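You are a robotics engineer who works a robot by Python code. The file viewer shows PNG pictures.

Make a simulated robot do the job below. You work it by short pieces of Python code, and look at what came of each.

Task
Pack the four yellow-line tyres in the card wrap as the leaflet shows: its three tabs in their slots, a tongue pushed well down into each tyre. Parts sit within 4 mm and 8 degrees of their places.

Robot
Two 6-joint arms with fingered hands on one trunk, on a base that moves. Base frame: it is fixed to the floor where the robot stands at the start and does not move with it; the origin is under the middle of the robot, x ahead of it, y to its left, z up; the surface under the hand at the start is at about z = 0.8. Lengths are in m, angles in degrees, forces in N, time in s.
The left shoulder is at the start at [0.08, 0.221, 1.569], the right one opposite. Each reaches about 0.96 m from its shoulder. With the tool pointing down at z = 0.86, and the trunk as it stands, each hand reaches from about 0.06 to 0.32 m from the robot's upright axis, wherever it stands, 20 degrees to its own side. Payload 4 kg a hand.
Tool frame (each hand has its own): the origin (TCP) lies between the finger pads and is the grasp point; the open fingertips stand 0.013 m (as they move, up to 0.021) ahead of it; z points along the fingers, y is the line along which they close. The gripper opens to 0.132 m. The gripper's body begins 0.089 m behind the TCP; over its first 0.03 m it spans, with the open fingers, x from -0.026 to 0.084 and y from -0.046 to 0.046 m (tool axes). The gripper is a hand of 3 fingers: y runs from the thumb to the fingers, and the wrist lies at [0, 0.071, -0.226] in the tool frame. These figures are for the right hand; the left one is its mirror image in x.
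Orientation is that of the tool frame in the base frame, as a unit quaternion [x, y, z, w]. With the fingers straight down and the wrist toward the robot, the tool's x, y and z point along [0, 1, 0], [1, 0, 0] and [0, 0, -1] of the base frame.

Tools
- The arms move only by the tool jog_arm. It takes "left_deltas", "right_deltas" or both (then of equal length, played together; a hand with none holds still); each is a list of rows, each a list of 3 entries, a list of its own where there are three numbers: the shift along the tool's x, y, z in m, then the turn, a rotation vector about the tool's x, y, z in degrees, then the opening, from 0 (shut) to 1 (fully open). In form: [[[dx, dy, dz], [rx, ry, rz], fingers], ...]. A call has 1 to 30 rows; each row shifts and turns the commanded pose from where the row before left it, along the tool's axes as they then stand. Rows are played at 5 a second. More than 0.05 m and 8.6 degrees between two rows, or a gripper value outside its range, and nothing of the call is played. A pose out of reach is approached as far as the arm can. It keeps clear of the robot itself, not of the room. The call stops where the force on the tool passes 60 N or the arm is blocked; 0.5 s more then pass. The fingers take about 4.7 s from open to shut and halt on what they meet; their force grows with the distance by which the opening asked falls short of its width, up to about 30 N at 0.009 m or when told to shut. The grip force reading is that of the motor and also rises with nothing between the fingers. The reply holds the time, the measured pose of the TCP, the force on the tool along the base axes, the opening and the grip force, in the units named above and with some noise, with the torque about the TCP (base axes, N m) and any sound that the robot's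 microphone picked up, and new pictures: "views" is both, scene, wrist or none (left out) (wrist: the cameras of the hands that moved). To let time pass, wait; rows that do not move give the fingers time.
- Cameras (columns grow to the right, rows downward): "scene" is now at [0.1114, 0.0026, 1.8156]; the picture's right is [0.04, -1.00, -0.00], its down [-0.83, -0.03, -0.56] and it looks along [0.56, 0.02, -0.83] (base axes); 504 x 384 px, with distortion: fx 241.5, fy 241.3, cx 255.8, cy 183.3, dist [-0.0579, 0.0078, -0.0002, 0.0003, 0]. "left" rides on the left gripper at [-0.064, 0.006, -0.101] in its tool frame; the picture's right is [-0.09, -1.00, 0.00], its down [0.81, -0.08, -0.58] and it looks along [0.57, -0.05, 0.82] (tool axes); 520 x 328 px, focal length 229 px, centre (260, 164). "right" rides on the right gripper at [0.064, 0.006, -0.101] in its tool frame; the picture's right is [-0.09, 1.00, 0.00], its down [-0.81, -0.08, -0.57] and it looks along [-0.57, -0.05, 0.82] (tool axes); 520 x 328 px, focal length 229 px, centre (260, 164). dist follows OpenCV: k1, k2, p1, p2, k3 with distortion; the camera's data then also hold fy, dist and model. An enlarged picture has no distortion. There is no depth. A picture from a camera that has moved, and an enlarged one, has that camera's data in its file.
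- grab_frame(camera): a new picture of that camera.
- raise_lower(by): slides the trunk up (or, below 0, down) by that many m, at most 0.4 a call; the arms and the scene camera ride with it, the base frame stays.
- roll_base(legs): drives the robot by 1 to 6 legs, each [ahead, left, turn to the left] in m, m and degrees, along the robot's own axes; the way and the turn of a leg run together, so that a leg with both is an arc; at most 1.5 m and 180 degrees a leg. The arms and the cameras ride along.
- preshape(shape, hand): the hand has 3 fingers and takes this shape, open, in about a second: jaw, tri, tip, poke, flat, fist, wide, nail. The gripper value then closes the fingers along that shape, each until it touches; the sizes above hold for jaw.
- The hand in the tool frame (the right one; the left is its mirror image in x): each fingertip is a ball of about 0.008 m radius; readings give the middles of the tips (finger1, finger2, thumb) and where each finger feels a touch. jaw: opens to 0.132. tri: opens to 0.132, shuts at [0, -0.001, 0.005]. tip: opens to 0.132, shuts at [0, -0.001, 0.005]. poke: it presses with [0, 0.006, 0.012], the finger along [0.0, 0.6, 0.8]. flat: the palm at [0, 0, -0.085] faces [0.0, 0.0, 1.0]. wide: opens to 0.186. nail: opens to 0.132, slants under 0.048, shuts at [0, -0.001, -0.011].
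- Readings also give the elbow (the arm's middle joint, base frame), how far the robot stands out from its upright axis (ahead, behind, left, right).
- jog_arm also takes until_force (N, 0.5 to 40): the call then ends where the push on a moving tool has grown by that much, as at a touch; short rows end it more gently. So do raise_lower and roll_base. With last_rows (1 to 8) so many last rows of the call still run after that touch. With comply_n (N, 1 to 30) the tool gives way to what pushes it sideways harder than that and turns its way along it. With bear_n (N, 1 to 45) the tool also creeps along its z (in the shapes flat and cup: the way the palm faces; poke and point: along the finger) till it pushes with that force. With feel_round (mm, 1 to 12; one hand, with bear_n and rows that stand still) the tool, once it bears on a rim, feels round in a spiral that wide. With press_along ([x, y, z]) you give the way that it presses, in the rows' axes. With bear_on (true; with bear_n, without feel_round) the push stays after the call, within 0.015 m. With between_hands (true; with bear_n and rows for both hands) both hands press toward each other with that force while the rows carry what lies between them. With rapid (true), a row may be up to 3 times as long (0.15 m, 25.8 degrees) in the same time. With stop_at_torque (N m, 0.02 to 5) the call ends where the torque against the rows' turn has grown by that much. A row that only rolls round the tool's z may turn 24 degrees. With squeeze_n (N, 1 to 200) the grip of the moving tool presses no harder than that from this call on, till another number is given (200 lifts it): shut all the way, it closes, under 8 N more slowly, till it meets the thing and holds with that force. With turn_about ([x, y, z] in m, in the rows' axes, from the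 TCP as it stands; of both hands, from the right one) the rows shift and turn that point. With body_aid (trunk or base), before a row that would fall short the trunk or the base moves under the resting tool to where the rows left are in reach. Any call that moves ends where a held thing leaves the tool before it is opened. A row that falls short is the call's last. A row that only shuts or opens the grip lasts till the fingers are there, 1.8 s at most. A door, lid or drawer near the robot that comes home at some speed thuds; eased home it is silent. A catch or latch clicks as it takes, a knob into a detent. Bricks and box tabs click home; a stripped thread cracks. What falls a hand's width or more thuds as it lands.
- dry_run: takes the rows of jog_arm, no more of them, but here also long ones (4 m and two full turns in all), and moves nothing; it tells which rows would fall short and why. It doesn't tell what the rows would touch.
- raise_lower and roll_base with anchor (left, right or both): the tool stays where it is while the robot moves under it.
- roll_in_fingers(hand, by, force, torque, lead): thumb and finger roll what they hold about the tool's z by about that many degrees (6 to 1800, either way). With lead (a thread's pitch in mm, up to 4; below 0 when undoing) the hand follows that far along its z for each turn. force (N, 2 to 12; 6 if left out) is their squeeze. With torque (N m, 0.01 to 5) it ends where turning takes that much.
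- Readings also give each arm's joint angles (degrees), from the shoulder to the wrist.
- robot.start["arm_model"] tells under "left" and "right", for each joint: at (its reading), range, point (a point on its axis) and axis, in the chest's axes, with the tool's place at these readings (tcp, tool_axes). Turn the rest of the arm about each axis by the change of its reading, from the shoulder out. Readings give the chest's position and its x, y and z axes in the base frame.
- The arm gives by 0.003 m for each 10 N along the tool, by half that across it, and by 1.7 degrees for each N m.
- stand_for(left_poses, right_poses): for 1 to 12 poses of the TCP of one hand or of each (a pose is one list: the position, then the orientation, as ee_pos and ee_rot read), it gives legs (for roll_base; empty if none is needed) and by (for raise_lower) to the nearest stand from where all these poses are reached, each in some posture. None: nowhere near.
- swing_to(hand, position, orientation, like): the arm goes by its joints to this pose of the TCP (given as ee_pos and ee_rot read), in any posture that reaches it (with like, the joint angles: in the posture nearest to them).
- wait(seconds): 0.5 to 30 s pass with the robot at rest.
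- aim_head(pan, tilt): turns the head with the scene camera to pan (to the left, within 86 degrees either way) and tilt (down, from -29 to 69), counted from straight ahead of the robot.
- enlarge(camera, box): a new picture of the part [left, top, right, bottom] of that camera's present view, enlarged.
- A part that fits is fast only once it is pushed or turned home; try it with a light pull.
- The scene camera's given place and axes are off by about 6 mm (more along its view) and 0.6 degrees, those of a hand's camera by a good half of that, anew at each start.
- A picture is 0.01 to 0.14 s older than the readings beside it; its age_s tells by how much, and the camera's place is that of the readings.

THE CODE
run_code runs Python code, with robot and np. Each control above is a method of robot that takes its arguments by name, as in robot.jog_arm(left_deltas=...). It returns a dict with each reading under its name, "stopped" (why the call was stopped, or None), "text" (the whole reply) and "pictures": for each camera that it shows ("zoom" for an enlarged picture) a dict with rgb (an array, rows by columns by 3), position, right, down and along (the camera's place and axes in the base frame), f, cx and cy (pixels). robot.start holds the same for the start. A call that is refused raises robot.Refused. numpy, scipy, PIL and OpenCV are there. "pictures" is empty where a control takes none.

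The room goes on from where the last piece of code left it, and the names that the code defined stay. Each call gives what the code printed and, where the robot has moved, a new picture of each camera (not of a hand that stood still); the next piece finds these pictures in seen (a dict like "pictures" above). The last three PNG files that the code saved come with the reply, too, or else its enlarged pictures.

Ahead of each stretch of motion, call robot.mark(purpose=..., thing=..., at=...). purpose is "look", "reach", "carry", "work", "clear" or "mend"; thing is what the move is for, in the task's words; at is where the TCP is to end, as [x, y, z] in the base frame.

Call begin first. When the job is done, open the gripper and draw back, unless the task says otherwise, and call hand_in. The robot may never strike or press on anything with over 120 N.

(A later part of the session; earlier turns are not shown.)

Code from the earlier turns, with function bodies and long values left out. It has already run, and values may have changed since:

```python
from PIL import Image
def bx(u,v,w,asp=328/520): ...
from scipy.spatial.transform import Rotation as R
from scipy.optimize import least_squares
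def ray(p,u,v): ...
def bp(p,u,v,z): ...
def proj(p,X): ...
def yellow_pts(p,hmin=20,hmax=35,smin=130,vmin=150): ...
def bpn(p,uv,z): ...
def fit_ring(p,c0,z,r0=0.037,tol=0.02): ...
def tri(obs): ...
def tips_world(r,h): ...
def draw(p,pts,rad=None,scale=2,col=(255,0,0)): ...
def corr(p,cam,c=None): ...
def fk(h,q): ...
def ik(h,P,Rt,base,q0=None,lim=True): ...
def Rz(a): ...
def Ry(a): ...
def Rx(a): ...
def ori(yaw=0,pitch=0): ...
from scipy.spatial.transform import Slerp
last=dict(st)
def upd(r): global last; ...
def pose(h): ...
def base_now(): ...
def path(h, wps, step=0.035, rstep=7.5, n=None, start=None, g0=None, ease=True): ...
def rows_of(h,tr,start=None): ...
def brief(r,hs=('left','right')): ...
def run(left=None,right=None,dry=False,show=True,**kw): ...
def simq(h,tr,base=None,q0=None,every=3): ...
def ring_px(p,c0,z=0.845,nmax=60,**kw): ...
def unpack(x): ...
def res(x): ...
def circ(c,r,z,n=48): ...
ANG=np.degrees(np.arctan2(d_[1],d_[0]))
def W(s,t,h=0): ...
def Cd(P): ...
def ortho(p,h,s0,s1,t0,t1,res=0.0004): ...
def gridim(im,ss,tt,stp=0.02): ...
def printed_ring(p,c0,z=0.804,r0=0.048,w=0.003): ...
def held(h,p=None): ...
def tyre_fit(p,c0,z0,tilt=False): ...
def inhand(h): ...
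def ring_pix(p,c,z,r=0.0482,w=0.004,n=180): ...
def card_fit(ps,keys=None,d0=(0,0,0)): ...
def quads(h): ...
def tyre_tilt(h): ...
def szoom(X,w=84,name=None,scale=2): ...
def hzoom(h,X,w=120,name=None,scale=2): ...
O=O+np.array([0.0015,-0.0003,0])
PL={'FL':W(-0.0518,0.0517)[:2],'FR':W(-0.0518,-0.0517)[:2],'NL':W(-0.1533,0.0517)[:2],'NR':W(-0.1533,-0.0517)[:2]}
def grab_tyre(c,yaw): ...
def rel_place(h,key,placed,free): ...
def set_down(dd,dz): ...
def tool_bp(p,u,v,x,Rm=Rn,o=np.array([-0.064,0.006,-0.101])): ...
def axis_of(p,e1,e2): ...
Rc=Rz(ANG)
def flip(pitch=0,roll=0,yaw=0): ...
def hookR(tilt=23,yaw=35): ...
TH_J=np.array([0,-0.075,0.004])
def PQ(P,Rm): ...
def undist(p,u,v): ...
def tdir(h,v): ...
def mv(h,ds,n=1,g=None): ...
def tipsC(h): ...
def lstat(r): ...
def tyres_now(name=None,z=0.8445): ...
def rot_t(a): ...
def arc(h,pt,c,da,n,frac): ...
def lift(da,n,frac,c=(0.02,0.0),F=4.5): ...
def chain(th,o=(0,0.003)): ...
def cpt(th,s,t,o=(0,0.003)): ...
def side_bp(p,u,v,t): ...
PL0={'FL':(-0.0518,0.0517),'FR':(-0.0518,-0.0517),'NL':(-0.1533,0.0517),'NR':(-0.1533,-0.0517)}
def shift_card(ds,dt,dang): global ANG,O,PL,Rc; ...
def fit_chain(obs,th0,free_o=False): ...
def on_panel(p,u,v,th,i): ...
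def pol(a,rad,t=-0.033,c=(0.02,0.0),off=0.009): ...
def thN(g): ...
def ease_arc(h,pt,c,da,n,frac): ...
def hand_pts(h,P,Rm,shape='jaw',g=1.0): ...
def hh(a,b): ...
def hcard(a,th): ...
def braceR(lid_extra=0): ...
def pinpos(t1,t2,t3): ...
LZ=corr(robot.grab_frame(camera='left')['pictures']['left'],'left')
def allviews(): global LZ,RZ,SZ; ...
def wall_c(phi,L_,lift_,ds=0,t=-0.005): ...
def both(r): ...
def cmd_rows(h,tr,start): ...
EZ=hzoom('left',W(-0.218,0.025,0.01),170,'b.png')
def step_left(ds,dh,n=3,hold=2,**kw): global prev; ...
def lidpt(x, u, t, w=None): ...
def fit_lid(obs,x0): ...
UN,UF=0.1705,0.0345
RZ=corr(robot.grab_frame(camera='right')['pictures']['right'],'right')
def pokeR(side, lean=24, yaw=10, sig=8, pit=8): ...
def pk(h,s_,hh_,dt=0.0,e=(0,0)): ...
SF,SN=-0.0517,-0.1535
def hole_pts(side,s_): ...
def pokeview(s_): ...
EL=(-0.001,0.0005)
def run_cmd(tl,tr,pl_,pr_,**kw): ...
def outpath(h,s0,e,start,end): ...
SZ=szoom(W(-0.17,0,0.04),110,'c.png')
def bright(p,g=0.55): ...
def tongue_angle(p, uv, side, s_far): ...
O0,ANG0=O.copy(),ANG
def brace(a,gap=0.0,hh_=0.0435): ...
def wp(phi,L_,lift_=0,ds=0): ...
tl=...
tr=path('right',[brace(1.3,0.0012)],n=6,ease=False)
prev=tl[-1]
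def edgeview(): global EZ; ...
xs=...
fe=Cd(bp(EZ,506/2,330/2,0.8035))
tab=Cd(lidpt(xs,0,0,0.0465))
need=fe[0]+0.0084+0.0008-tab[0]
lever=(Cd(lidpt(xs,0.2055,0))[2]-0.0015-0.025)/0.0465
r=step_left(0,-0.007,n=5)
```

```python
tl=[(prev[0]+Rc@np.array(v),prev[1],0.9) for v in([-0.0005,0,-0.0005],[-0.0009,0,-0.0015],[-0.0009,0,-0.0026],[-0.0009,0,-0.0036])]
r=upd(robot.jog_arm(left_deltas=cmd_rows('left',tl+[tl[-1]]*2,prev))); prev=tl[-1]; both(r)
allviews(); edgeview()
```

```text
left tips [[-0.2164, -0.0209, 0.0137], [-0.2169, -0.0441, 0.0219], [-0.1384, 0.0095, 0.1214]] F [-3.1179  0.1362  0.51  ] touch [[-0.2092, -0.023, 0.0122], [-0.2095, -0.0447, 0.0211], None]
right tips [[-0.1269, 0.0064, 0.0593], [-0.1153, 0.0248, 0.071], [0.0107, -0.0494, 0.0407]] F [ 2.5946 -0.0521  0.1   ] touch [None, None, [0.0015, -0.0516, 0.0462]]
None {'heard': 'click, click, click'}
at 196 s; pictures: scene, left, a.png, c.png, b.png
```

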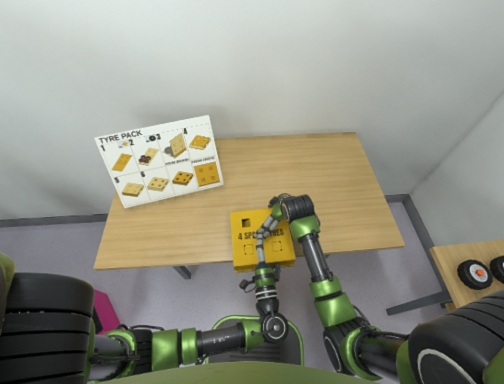

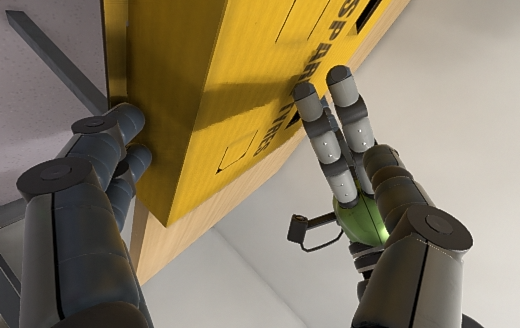

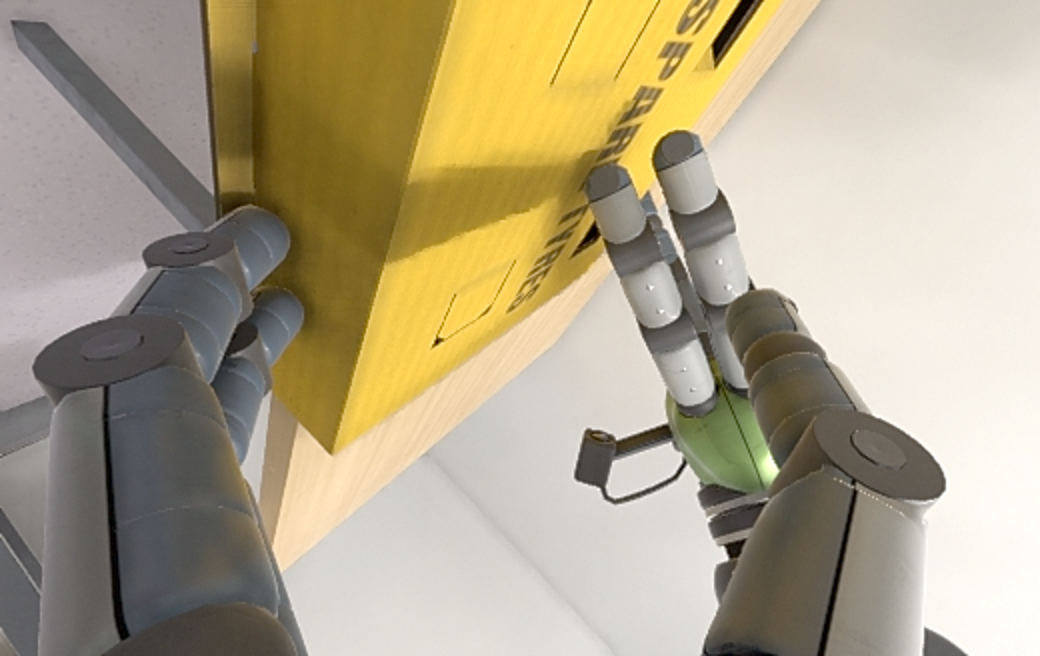

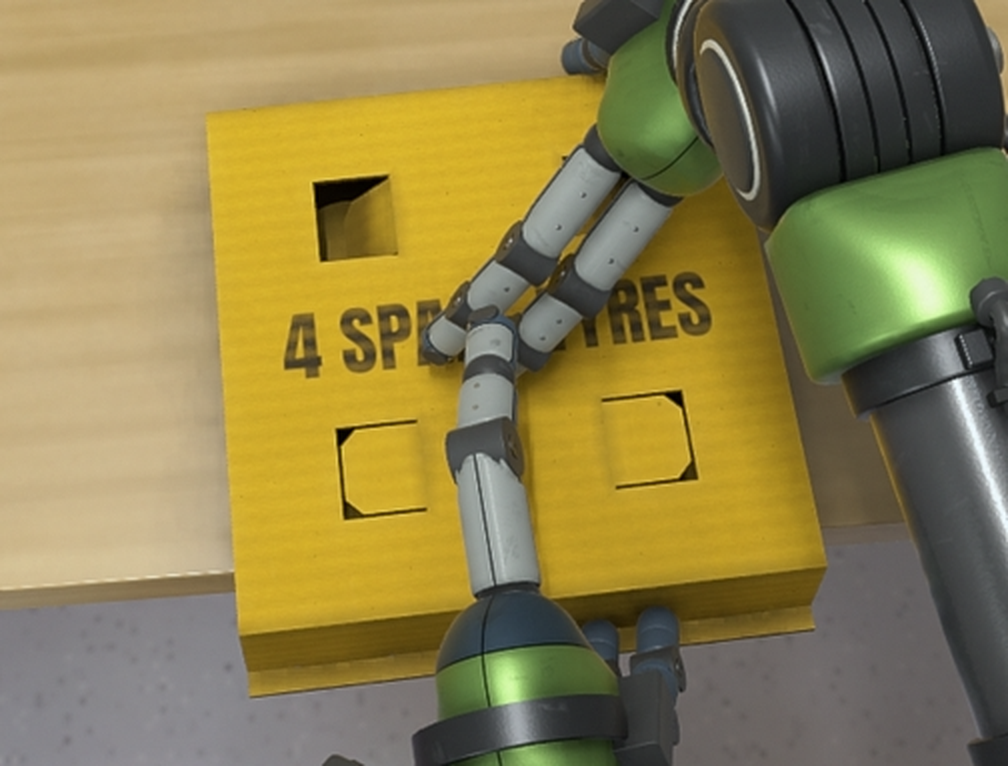

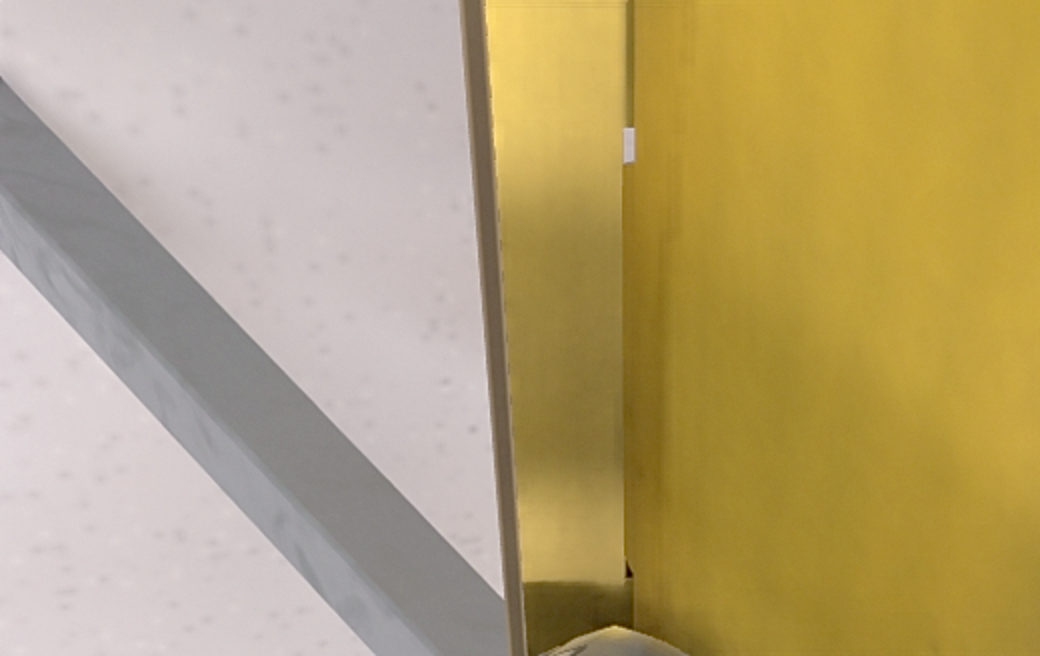

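```python
P_,R_=pose('right'); tb=P_+R_@TH_J
tr=[(tb-rot_t(a)@R_@TH_J,rot_t(a)@R_,1.0) for a in np.linspace(0.6,4.4,7)]
r=run(right=tr+[tr[-1]]*2,until_force=9,show=False); both(r)
allviews(); edgeview()
```

```text
left tips [[-0.2166, -0.0225, 0.0127], [-0.2167, -0.0442, 0.0216], [-0.1383, 0.0093, 0.1211]] F [-2.6697  0.5301 -1.05  ] touch [[-0.2097, -0.023, 0.0126], [-0.2087, -0.0446, 0.0209], None]
right tips [[-0.1288, 0.0066, 0.054], [-0.1172, 0.0239, 0.0659], [0.0108, -0.0507, 0.0443]] F [ 3.4958 -0.9363  6.81  ] touch [[-0.1323, 0.0079, 0.0475], None, [0.0008, -0.0528, 0.047]]
None {}
at 198 s; pictures: scene, right, a.png, c.png, b.png
```

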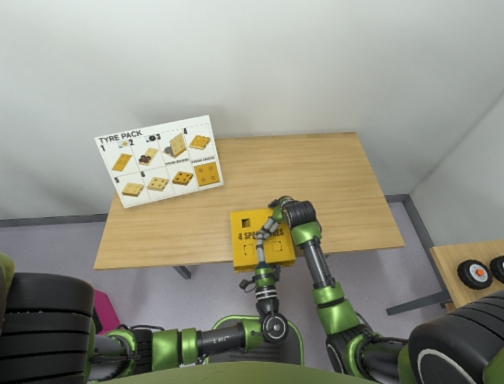

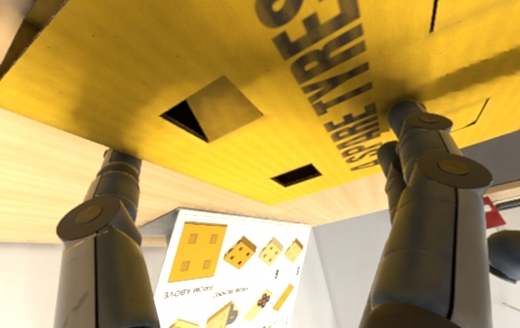

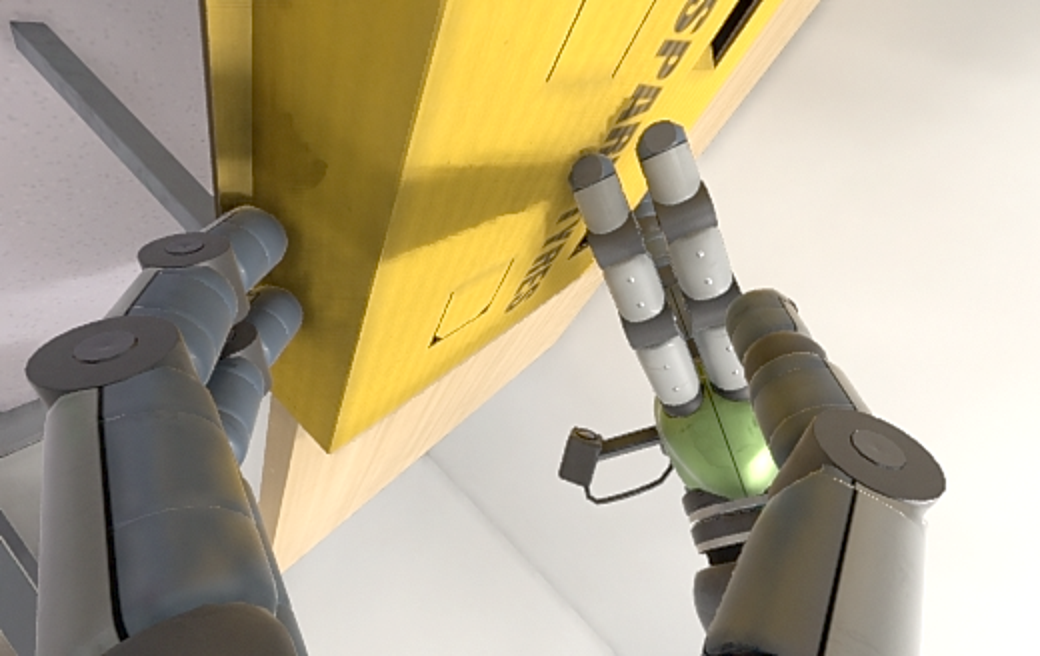

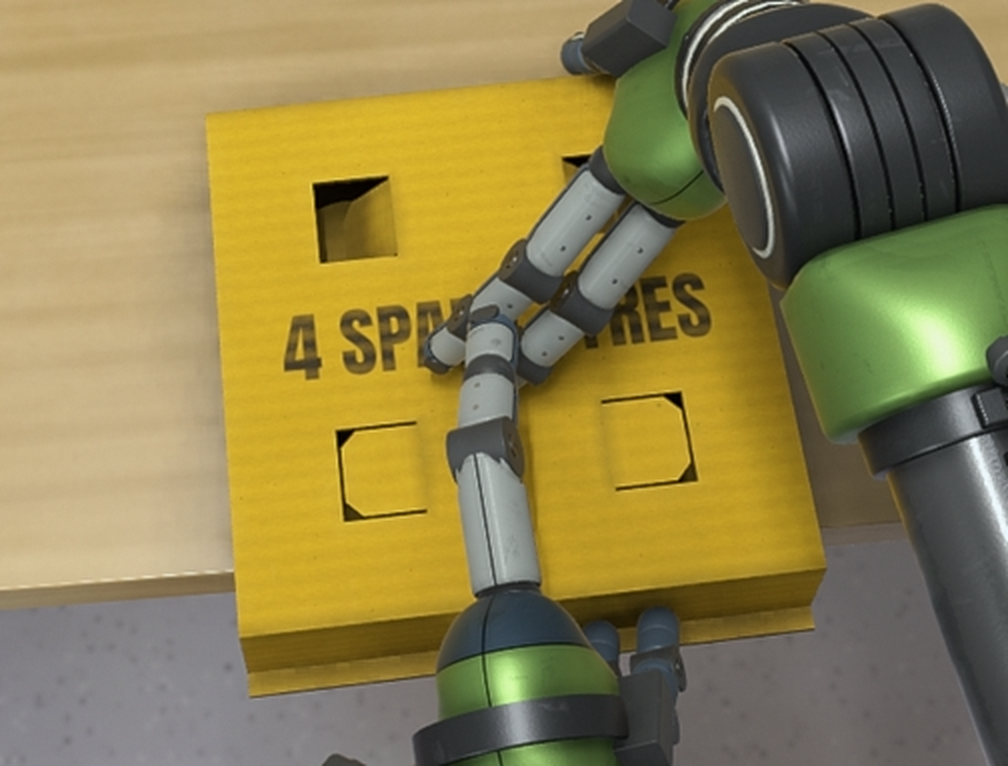

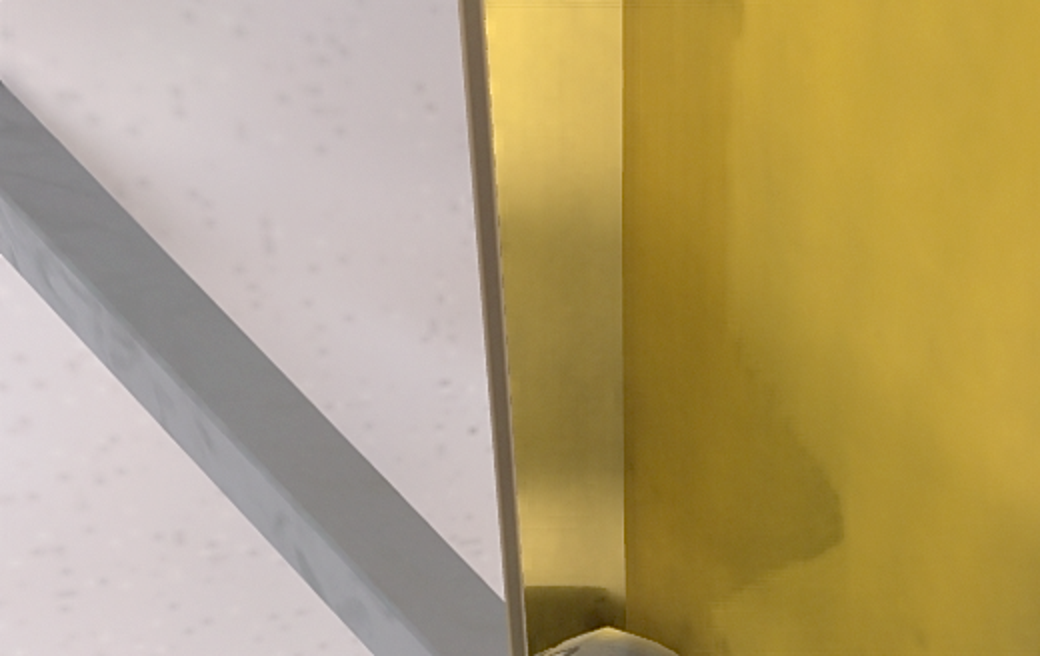

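```python
import inspect
allviews()
```

```text
at 198 s; pictures: a.png, b.png, c.png
```

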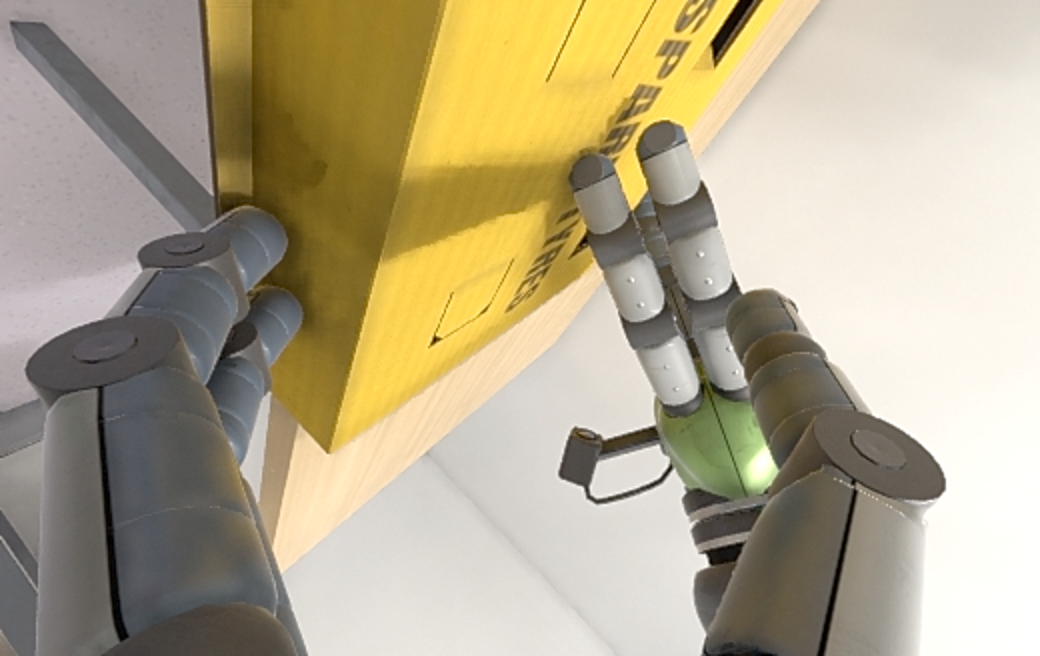

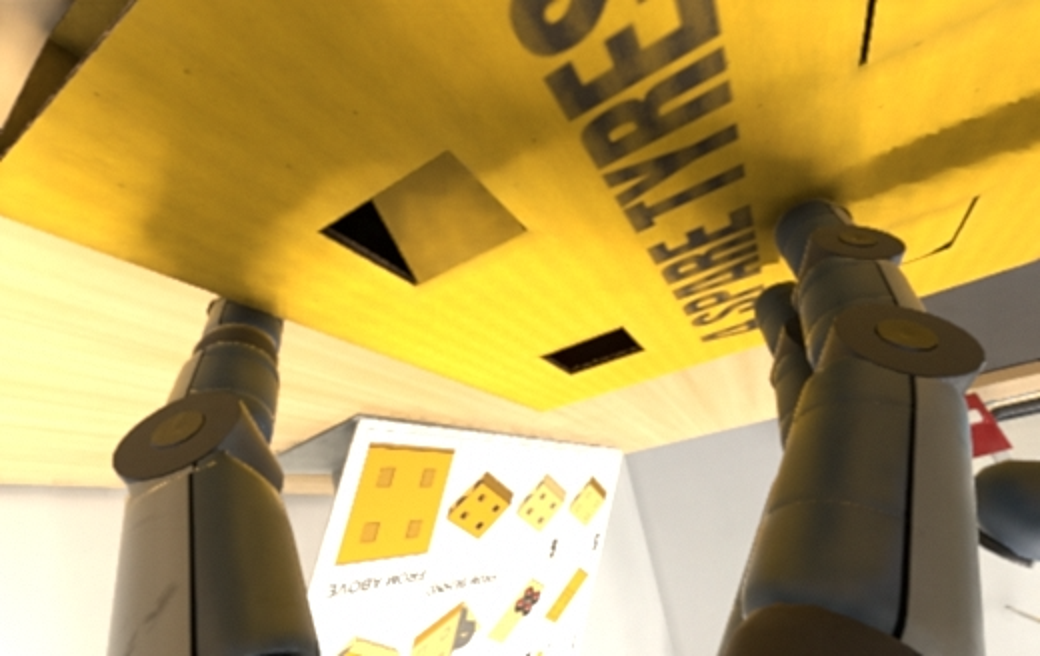

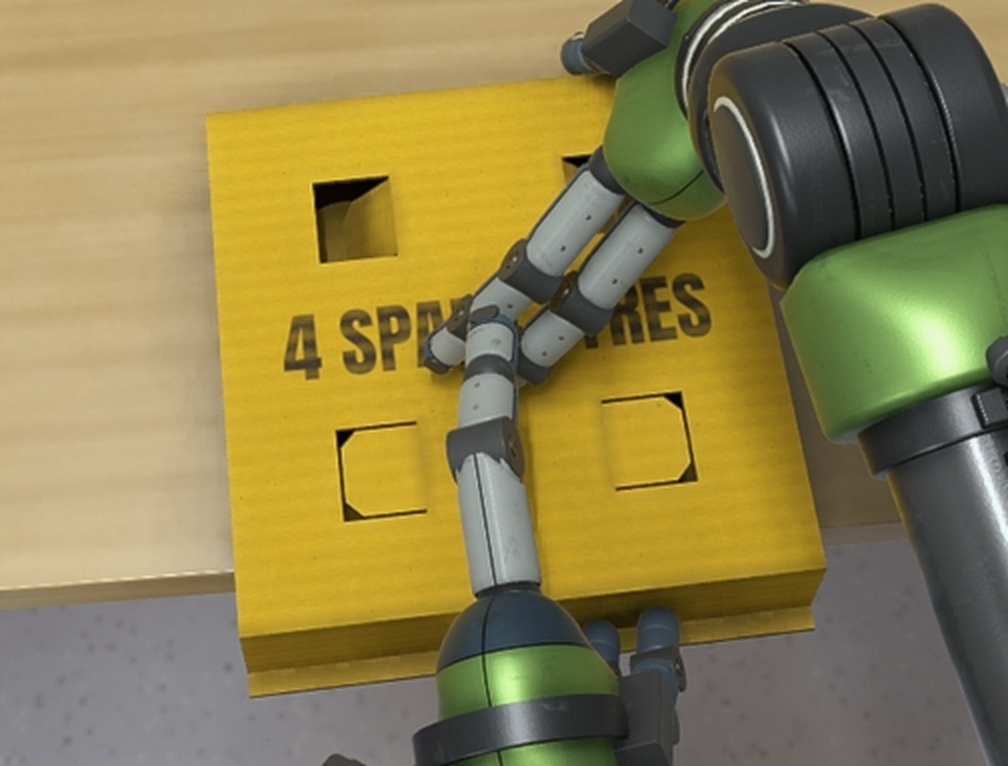

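```python
print(O,ANG,PL,PL0)
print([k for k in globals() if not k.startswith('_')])
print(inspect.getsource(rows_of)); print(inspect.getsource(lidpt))
both(last)
print(Cd(prev[0]),Cd(pose('left')[0]),Cd(pose('right')[0]))
print(last['text'])
```

```text
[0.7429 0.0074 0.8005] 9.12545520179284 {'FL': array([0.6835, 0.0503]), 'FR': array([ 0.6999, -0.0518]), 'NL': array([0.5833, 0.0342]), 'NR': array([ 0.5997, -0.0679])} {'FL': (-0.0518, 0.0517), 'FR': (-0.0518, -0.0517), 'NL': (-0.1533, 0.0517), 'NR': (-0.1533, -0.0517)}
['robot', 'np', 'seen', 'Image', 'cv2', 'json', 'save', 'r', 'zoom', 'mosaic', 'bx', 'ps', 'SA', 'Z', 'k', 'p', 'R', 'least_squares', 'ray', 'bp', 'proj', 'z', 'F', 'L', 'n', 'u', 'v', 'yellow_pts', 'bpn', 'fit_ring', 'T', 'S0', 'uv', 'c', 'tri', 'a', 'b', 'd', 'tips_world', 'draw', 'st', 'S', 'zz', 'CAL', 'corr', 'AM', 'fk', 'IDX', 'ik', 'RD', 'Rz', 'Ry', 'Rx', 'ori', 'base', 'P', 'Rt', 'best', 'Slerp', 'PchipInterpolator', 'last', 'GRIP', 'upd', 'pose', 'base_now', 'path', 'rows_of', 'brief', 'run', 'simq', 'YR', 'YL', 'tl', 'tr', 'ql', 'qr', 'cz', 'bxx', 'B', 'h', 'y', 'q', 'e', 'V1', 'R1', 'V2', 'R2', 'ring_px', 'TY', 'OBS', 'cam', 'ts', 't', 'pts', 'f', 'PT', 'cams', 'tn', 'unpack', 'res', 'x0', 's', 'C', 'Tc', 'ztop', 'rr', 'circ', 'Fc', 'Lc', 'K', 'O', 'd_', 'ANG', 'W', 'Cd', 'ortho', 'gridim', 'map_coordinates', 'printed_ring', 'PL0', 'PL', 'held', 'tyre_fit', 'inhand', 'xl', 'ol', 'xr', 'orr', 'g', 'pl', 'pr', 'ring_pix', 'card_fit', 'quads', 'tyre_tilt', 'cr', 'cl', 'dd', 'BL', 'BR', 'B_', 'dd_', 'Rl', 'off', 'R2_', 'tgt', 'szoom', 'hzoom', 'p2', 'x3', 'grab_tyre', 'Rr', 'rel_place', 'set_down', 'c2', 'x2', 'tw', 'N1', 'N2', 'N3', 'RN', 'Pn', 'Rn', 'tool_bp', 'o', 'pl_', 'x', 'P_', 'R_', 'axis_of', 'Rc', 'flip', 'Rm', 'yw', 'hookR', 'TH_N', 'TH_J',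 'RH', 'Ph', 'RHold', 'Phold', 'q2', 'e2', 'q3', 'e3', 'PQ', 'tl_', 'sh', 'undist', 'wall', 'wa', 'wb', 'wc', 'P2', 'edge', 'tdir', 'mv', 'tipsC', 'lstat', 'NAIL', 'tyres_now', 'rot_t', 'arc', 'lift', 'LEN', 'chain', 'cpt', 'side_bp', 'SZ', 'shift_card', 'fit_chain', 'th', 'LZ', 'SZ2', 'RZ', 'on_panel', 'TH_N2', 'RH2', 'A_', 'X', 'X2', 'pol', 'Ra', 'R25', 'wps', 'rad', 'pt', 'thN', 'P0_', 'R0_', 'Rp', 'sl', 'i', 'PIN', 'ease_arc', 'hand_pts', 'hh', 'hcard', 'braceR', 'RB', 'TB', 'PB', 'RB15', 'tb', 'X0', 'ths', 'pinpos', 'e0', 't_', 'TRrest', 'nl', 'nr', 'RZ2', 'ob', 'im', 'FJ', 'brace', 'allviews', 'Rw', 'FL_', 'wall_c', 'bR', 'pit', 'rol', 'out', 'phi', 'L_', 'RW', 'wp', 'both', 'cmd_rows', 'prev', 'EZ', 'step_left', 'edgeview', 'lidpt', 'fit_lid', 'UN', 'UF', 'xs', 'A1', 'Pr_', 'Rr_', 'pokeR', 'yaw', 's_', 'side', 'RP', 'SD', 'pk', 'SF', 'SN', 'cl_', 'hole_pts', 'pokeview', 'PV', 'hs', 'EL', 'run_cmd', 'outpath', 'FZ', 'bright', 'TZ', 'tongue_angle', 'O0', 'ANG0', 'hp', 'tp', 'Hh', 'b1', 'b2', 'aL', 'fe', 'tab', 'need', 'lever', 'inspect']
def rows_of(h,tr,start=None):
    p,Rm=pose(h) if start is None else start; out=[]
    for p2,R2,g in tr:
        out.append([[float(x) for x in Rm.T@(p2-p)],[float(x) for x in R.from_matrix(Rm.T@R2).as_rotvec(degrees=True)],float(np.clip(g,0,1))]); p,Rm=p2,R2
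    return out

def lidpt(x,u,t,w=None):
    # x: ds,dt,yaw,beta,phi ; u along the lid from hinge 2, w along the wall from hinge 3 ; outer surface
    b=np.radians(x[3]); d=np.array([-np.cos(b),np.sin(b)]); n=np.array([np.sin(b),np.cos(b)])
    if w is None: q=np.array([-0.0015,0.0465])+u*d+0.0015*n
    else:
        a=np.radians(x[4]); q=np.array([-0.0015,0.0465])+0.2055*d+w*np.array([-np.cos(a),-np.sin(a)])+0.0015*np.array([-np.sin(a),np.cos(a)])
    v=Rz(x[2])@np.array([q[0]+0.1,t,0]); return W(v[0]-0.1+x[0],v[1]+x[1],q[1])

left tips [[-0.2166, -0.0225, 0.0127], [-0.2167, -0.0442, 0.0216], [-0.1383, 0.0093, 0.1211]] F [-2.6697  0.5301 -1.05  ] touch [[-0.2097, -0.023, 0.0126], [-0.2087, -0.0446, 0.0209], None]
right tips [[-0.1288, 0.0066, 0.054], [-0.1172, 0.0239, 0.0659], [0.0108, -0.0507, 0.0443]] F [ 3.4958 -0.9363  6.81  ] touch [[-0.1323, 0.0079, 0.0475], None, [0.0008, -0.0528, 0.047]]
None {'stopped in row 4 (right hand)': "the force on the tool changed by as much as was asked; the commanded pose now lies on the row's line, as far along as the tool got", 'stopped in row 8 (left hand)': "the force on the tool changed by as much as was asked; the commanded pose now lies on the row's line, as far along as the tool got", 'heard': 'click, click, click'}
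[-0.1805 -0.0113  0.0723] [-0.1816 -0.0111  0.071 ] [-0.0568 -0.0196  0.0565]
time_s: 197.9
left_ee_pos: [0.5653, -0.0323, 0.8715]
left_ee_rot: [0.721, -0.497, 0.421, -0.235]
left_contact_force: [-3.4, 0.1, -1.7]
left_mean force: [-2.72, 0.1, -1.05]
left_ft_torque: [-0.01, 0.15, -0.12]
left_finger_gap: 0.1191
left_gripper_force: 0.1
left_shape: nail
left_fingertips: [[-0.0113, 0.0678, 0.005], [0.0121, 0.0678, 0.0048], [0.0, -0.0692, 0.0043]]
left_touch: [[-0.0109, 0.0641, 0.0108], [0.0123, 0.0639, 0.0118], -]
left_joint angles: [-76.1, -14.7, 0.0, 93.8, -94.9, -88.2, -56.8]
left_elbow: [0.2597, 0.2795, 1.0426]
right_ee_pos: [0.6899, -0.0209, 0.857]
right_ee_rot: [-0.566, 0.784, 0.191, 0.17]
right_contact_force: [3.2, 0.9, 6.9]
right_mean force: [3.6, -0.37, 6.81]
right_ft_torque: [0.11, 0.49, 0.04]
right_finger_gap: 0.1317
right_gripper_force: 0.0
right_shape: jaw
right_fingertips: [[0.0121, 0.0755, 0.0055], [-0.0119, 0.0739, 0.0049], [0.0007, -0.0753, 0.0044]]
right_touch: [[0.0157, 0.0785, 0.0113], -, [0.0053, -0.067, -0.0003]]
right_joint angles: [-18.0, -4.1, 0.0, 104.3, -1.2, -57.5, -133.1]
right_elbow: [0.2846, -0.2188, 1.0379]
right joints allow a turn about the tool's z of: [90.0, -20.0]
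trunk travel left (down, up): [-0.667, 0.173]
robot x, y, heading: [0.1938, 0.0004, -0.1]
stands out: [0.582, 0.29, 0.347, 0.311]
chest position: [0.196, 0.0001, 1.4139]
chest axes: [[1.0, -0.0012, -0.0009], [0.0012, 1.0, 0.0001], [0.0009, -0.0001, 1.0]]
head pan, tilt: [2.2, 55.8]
at 198 s; pictures: none, as the robot has not moved
```

```python
c0=O0+Rz(ANG0)@[-0.1025,0,0]; c1=W(-0.1025+0.0015,0.0005); D=(c0-c1); D[2]=0
print(O0,ANG0,D,D@Rc)
w=np.array([.3,.7,1,1,1,1,1,1,.7,.3]); f=np.cumsum(w)/w.sum()
Pr,Rr=pose('right')
tl=[(prev[0]+D*a,prev[1],0.9) for a in f]
tr=[(Pr+D*a+Rc@np.array([0.0005,0,0.0012])*min(1,(i+1)/2),Rr,1.0) for i,a in enumerate(f)]
print(robot.dry_run(left_deltas=cmd_rows('left',tl,prev),right_deltas=cmd_rows('right',tr,(Pr,Rr)))['text'])
assert 0.04<np.linalg.norm(D)<0.07 and abs((D@Rc)[1])<0.02
robot.mark(purpose='mend',thing='card wrap',at=[float(x) for x in tl[-1][0]])
r=run_cmd(tl,tr,prev,(Pr,Rr),until_force=12); prev=tl[-1]
allviews()
```

```text
[0.7976 0.0073 0.8005] 5.762617473585314 [0.0525 0.0051 0.    ] [ 0.0527 -0.0033  0.    ]
every row is in reach
left fingertips at the last pose, as now bent (base frame): [[0.586, -0.043, 0.814], [0.589, -0.065, 0.822], [0.658, 0.0, 0.922]]
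right fingertips at the last pose, as now bent (base frame): [[0.668, -0.002, 0.853], [0.676, 0.017, 0.865], [0.814, -0.036, 0.845]]
left tips [[-0.1639, -0.0239, 0.0142], [-0.1627, -0.0462, 0.0219], [-0.0853, 0.0073, 0.1217]] F [-3.4327 -0.5627  0.5   ] touch [[-0.1561, -0.0232, 0.0138], [-0.1562, -0.0442, 0.0223], None]
right tips [[-0.076, 0.003, 0.0543], [-0.0645, 0.0205, 0.0662], [0.064, -0.0527, 0.0461]] F [0.8497 0.8763 5.8   ] touch [[-0.0794, 0.0037, 0.0477], None, [0.0551, -0.055, 0.0468]]
None {}
at 201 s; pictures: scene, right, left, a.png, b.png, c.png
```

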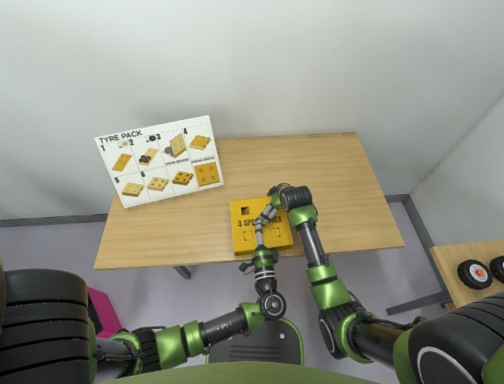

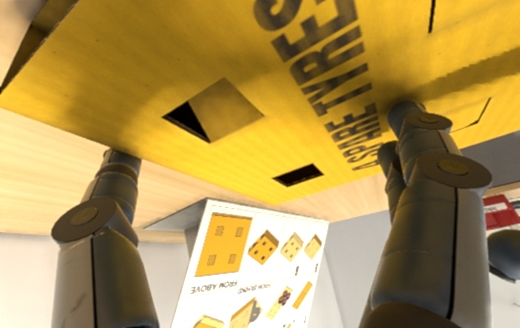

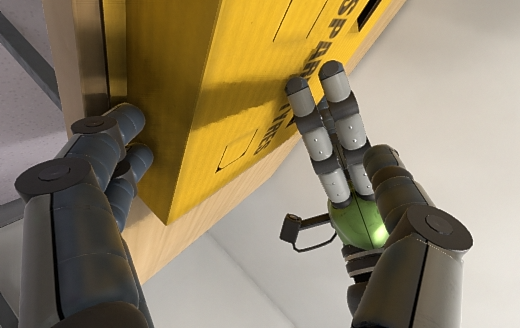

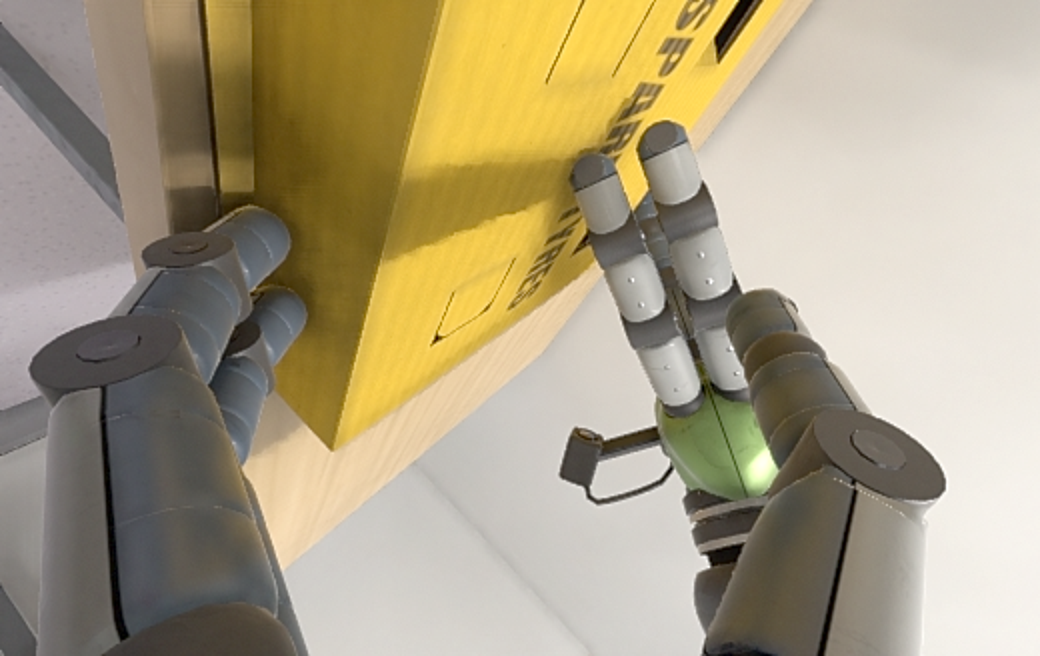

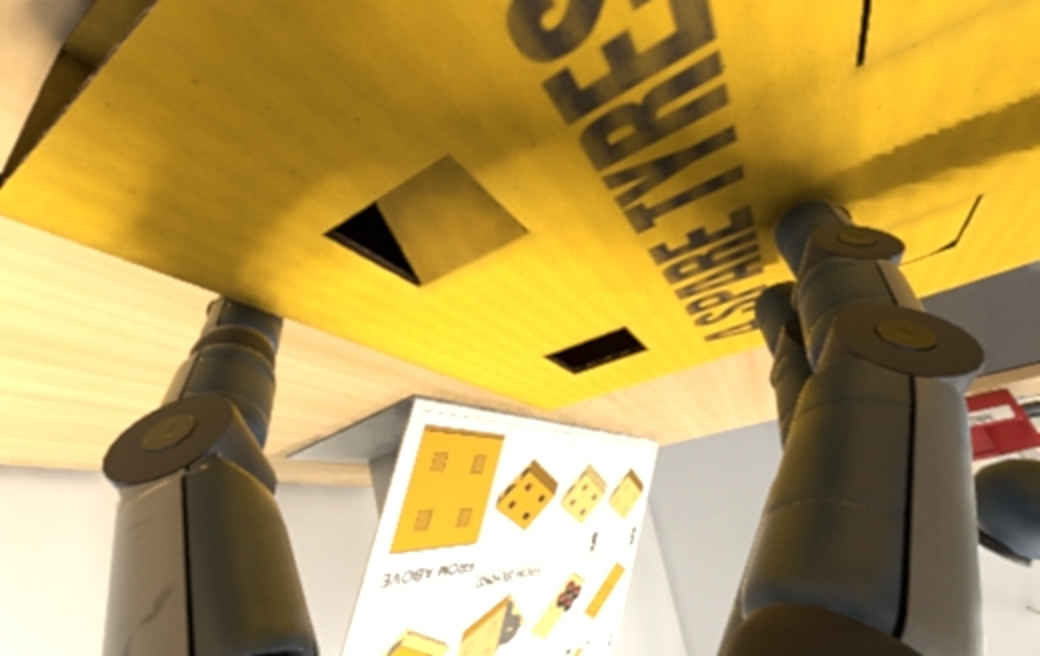

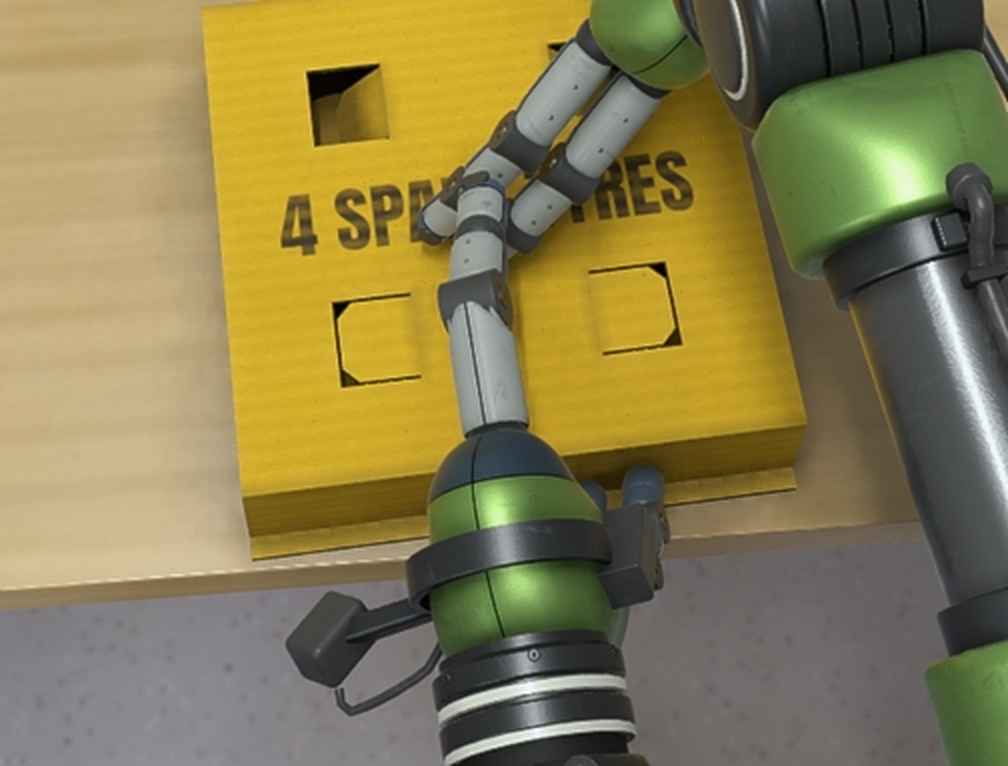

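```python
HS=0.01725; TO=0.0647; TI=0.0345
obs=[(SZ,(SN+HS,TO),(332,303)),(SZ,(SN-HS,TO),(341,388)),(SZ,(SN+HS,-TO),(666,262)),(SZ,(SN-HS,-TO),(681,345)),(SZ,(SF+HS,TO),(306,71)),(SZ,(SF-HS,TO),(314,146)),
(RZ,(SF+HS,-TO),(325,235)),(RZ,(SF+HS,-TI),(419,287)),(RZ,(SF-HS,-TO),(449,154)),(RZ,(SF-HS,-TI),(527,231)),(RZ,(SF+HS,TI),(545,356)),(RZ,(SF-HS,TI),(626,326)),(RZ,(SF+HS,TO),(574,374)),(RZ,(SF-HS,TO),(647,349))]
def fit2d(obs,z=0.8485):
    A=np.array([o[1] for o in obs]); B=np.array([Cd(bp(o[0],o[2][0]/2,o[2][1]/2,z))[:2] for o in obs])
    c=np.array([-0.1025,0]); fn=lambda x:((A-c)@Rz(x[2])[:2,:2].T+c+x[:2]-B)
    s=least_squares(lambda x:fn(x).ravel()*1000,[0,0,0.]); print(s.x.round(4),(fn(s.x)*1000).round(1).tolist()); return s.x
xa=fit2d(obs[:6]); xb=fit2d(obs[6:10]); xc=fit2d(obs[:10])
```

```text
[ 0.0518 -0.0026  0.4531] [[0.2, -0.0], [-0.0, -0.2], [0.2, 0.7], [-0.1, -0.0], [-0.2, -0.1], [-0.2, -0.3]]
[ 0.0529 -0.0037  1.1315] [[0.5, -0.8], [0.4, 0.6], [-0.2, -0.6], [-0.7, 0.8]]
[ 0.0524 -0.0029  0.6568] [[0.6, -0.4], [0.4, -0.7], [1.1, 0.3], [0.8, -0.5], [0.3, -0.1], [0.2, -0.4], [-0.5, -0.5], [-0.3, 0.9], [-1.2, -0.1], [-1.4, 1.4]]
at 201 s; pictures: none, as the robot has not moved
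```

```python
shift_card(0.052,-0.0028,0.5)
RP={'left':pokeR(1,yaw=8,pit=10),'right':pokeR(-1,yaw=8,pit=10)}
both(last)
def boxd(a):
    X=Cd(a[0]); lo=np.array([-0.2085,-0.1055,0]); hi=np.array([0,0.1055,0.048])
    d=np.linalg.norm(np.maximum(np.maximum(lo-X,X-hi),0),axis=1)-a[1]; return d.min(), (X[:,2]-a[1]).min()
Pl,Rl=pose('left'); Pr,Rr=pose('right')
sl=Slerp([0,1],R.from_matrix(np.array([Rl,RP['left']])))
R40=sl(0.4).as_matrix()
wl=[(Pl+Rc@[-0.008,0.002,0.002],Rl,0.92),(W(-0.146,0.05,0.122)-R40@TH_J,R40,1.0),pk('left',SN,0.064,0,EL)]
tl=path('left',wl)
hr=hand_pts('right',Pr,Rr)
for P_,R_,g in tl:
    a=hand_pts('left',P_,R_,'jaw',g); print(Cd(P_+R_@TH_J).round(3),Cd(P_+R_@np.array([0.012,0.074,0.005])).round(3),np.round(boxd(a),3),round(hh(a,hr),3))
for h_ in (0.05,0.04,0.026):
    P_,R_,g=pk('left',SN,h_,0.0033,EL); a=hand_pts('left',P_,R_); print(h_,round(hh(a,hr),3),np.round(boxd(a),3))
run(left=tl+[pk('left',SN,0.045,0,EL),pk('left',SN,0.026,0,EL)],dry=True)
```

```text
left tips [[-0.2161, -0.0201, 0.0142], [-0.2151, -0.0425, 0.0219], [-0.1372, 0.0104, 0.1217]] F [-2.665   0.5534 -1.05  ] touch [[-0.2083, -0.0195, 0.0138], [-0.2086, -0.0405, 0.0223], None]
right tips [[-0.128, 0.0061, 0.0543], [-0.1163, 0.0234, 0.0662], [0.0116, -0.0509, 0.0461]] F [ 3.4875 -0.9667  6.81  ] touch [[-0.1313, 0.0067, 0.0477], None, [0.0026, -0.0531, 0.0468]]
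None {'stopped in row 4 (right hand)': "the force on the tool changed by as much as was asked; the commanded pose now lies on the row's line, as far along as the tool got", 'stopped in row 8 (left hand)': "the force on the tool changed by as much as was asked; the commanded pose now lies on the row's line, as far along as the tool got", 'heard': 'click, click, click'}
[-0.14   0.014  0.128] [-0.226 -0.043  0.019] [0.005 0.005] 0.015
[-0.144  0.017  0.128] [-0.239 -0.038  0.026] [0.019 0.01 ] 0.021
[-0.146  0.026  0.129] [-0.253 -0.027  0.039] [0.034 0.022] 0.028
[-0.147  0.037  0.129] [-0.265 -0.013  0.052] [0.047 0.034] 0.035
[-0.147  0.046  0.126] [-0.274  0.     0.064] [0.058 0.045] 0.039
[-0.146  0.051  0.119] [-0.281  0.009  0.072] [0.061 0.053] 0.037
[-0.145  0.054  0.111] [-0.287  0.017  0.08 ] [0.053 0.061] 0.035
[-0.146  0.057  0.102] [-0.291  0.025  0.088] [0.045 0.069] 0.035
[-0.147  0.059  0.094] [-0.294  0.032  0.096] [0.036 0.077] 0.035
[-0.149  0.06   0.084] [-0.295  0.038  0.104] [0.026 0.074] 0.033
[-0.151  0.06   0.075] [-0.295  0.043  0.111] [0.017 0.065] 0.032
[-0.153  0.059  0.067] [-0.294  0.047  0.116] [0.01  0.058] 0.033
[-0.155  0.059  0.064] [-0.293  0.048  0.118] [0.006 0.054] 0.033
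0.05 0.028 [-0.008  0.04 ]
0.04 0.025 [-0.009  0.03 ]
0.026 0.025 [-0.011  0.016]
15 rows: every row is in reach
left fingertips at the last pose, as now bent (base frame): [[0.501, 0.017, 0.868], [0.507, -0.004, 0.877], [0.631, 0.028, 0.829]]
at 201 s; pictures: scene
```

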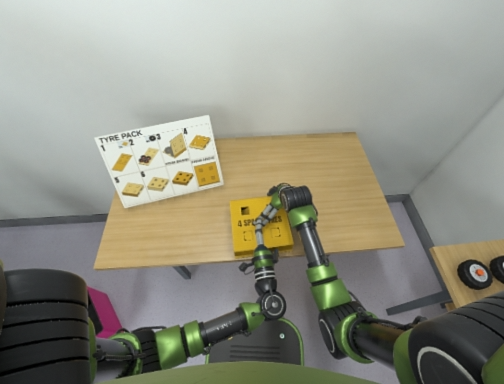

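```python
tr=[(Pr+Rc@np.array([0,0,-0.0015])*min(1,(i+1)/4),Rr,1.0) for i in range(len(tl))]
robot.mark(purpose='reach',thing='near-left tongue',at=[float(x) for x in tl[-1][0]])
r=run_cmd(tl,tr,prev,(Pr,Rr)); prev=tl[-1]
PV=pokeview(SN)
```

```text
left tips [[-0.2966, 0.0714, 0.107], [-0.2932, 0.0487, 0.1169], [-0.1545, 0.0595, 0.0617]] F [ 0.1488  0.2791 -0.5   ] touch None
right tips [[-0.1277, 0.0055, 0.0556], [-0.1168, 0.0236, 0.0662], [0.0112, -0.0501, 0.0451]] F [0.2156 0.6734 6.9   ] touch [[-0.1328, 0.0078, 0.0481], None, [0.0026, -0.054, 0.0465]]
None {}
at 204 s; pictures: scene, left, a.png, b.png, c.png
```

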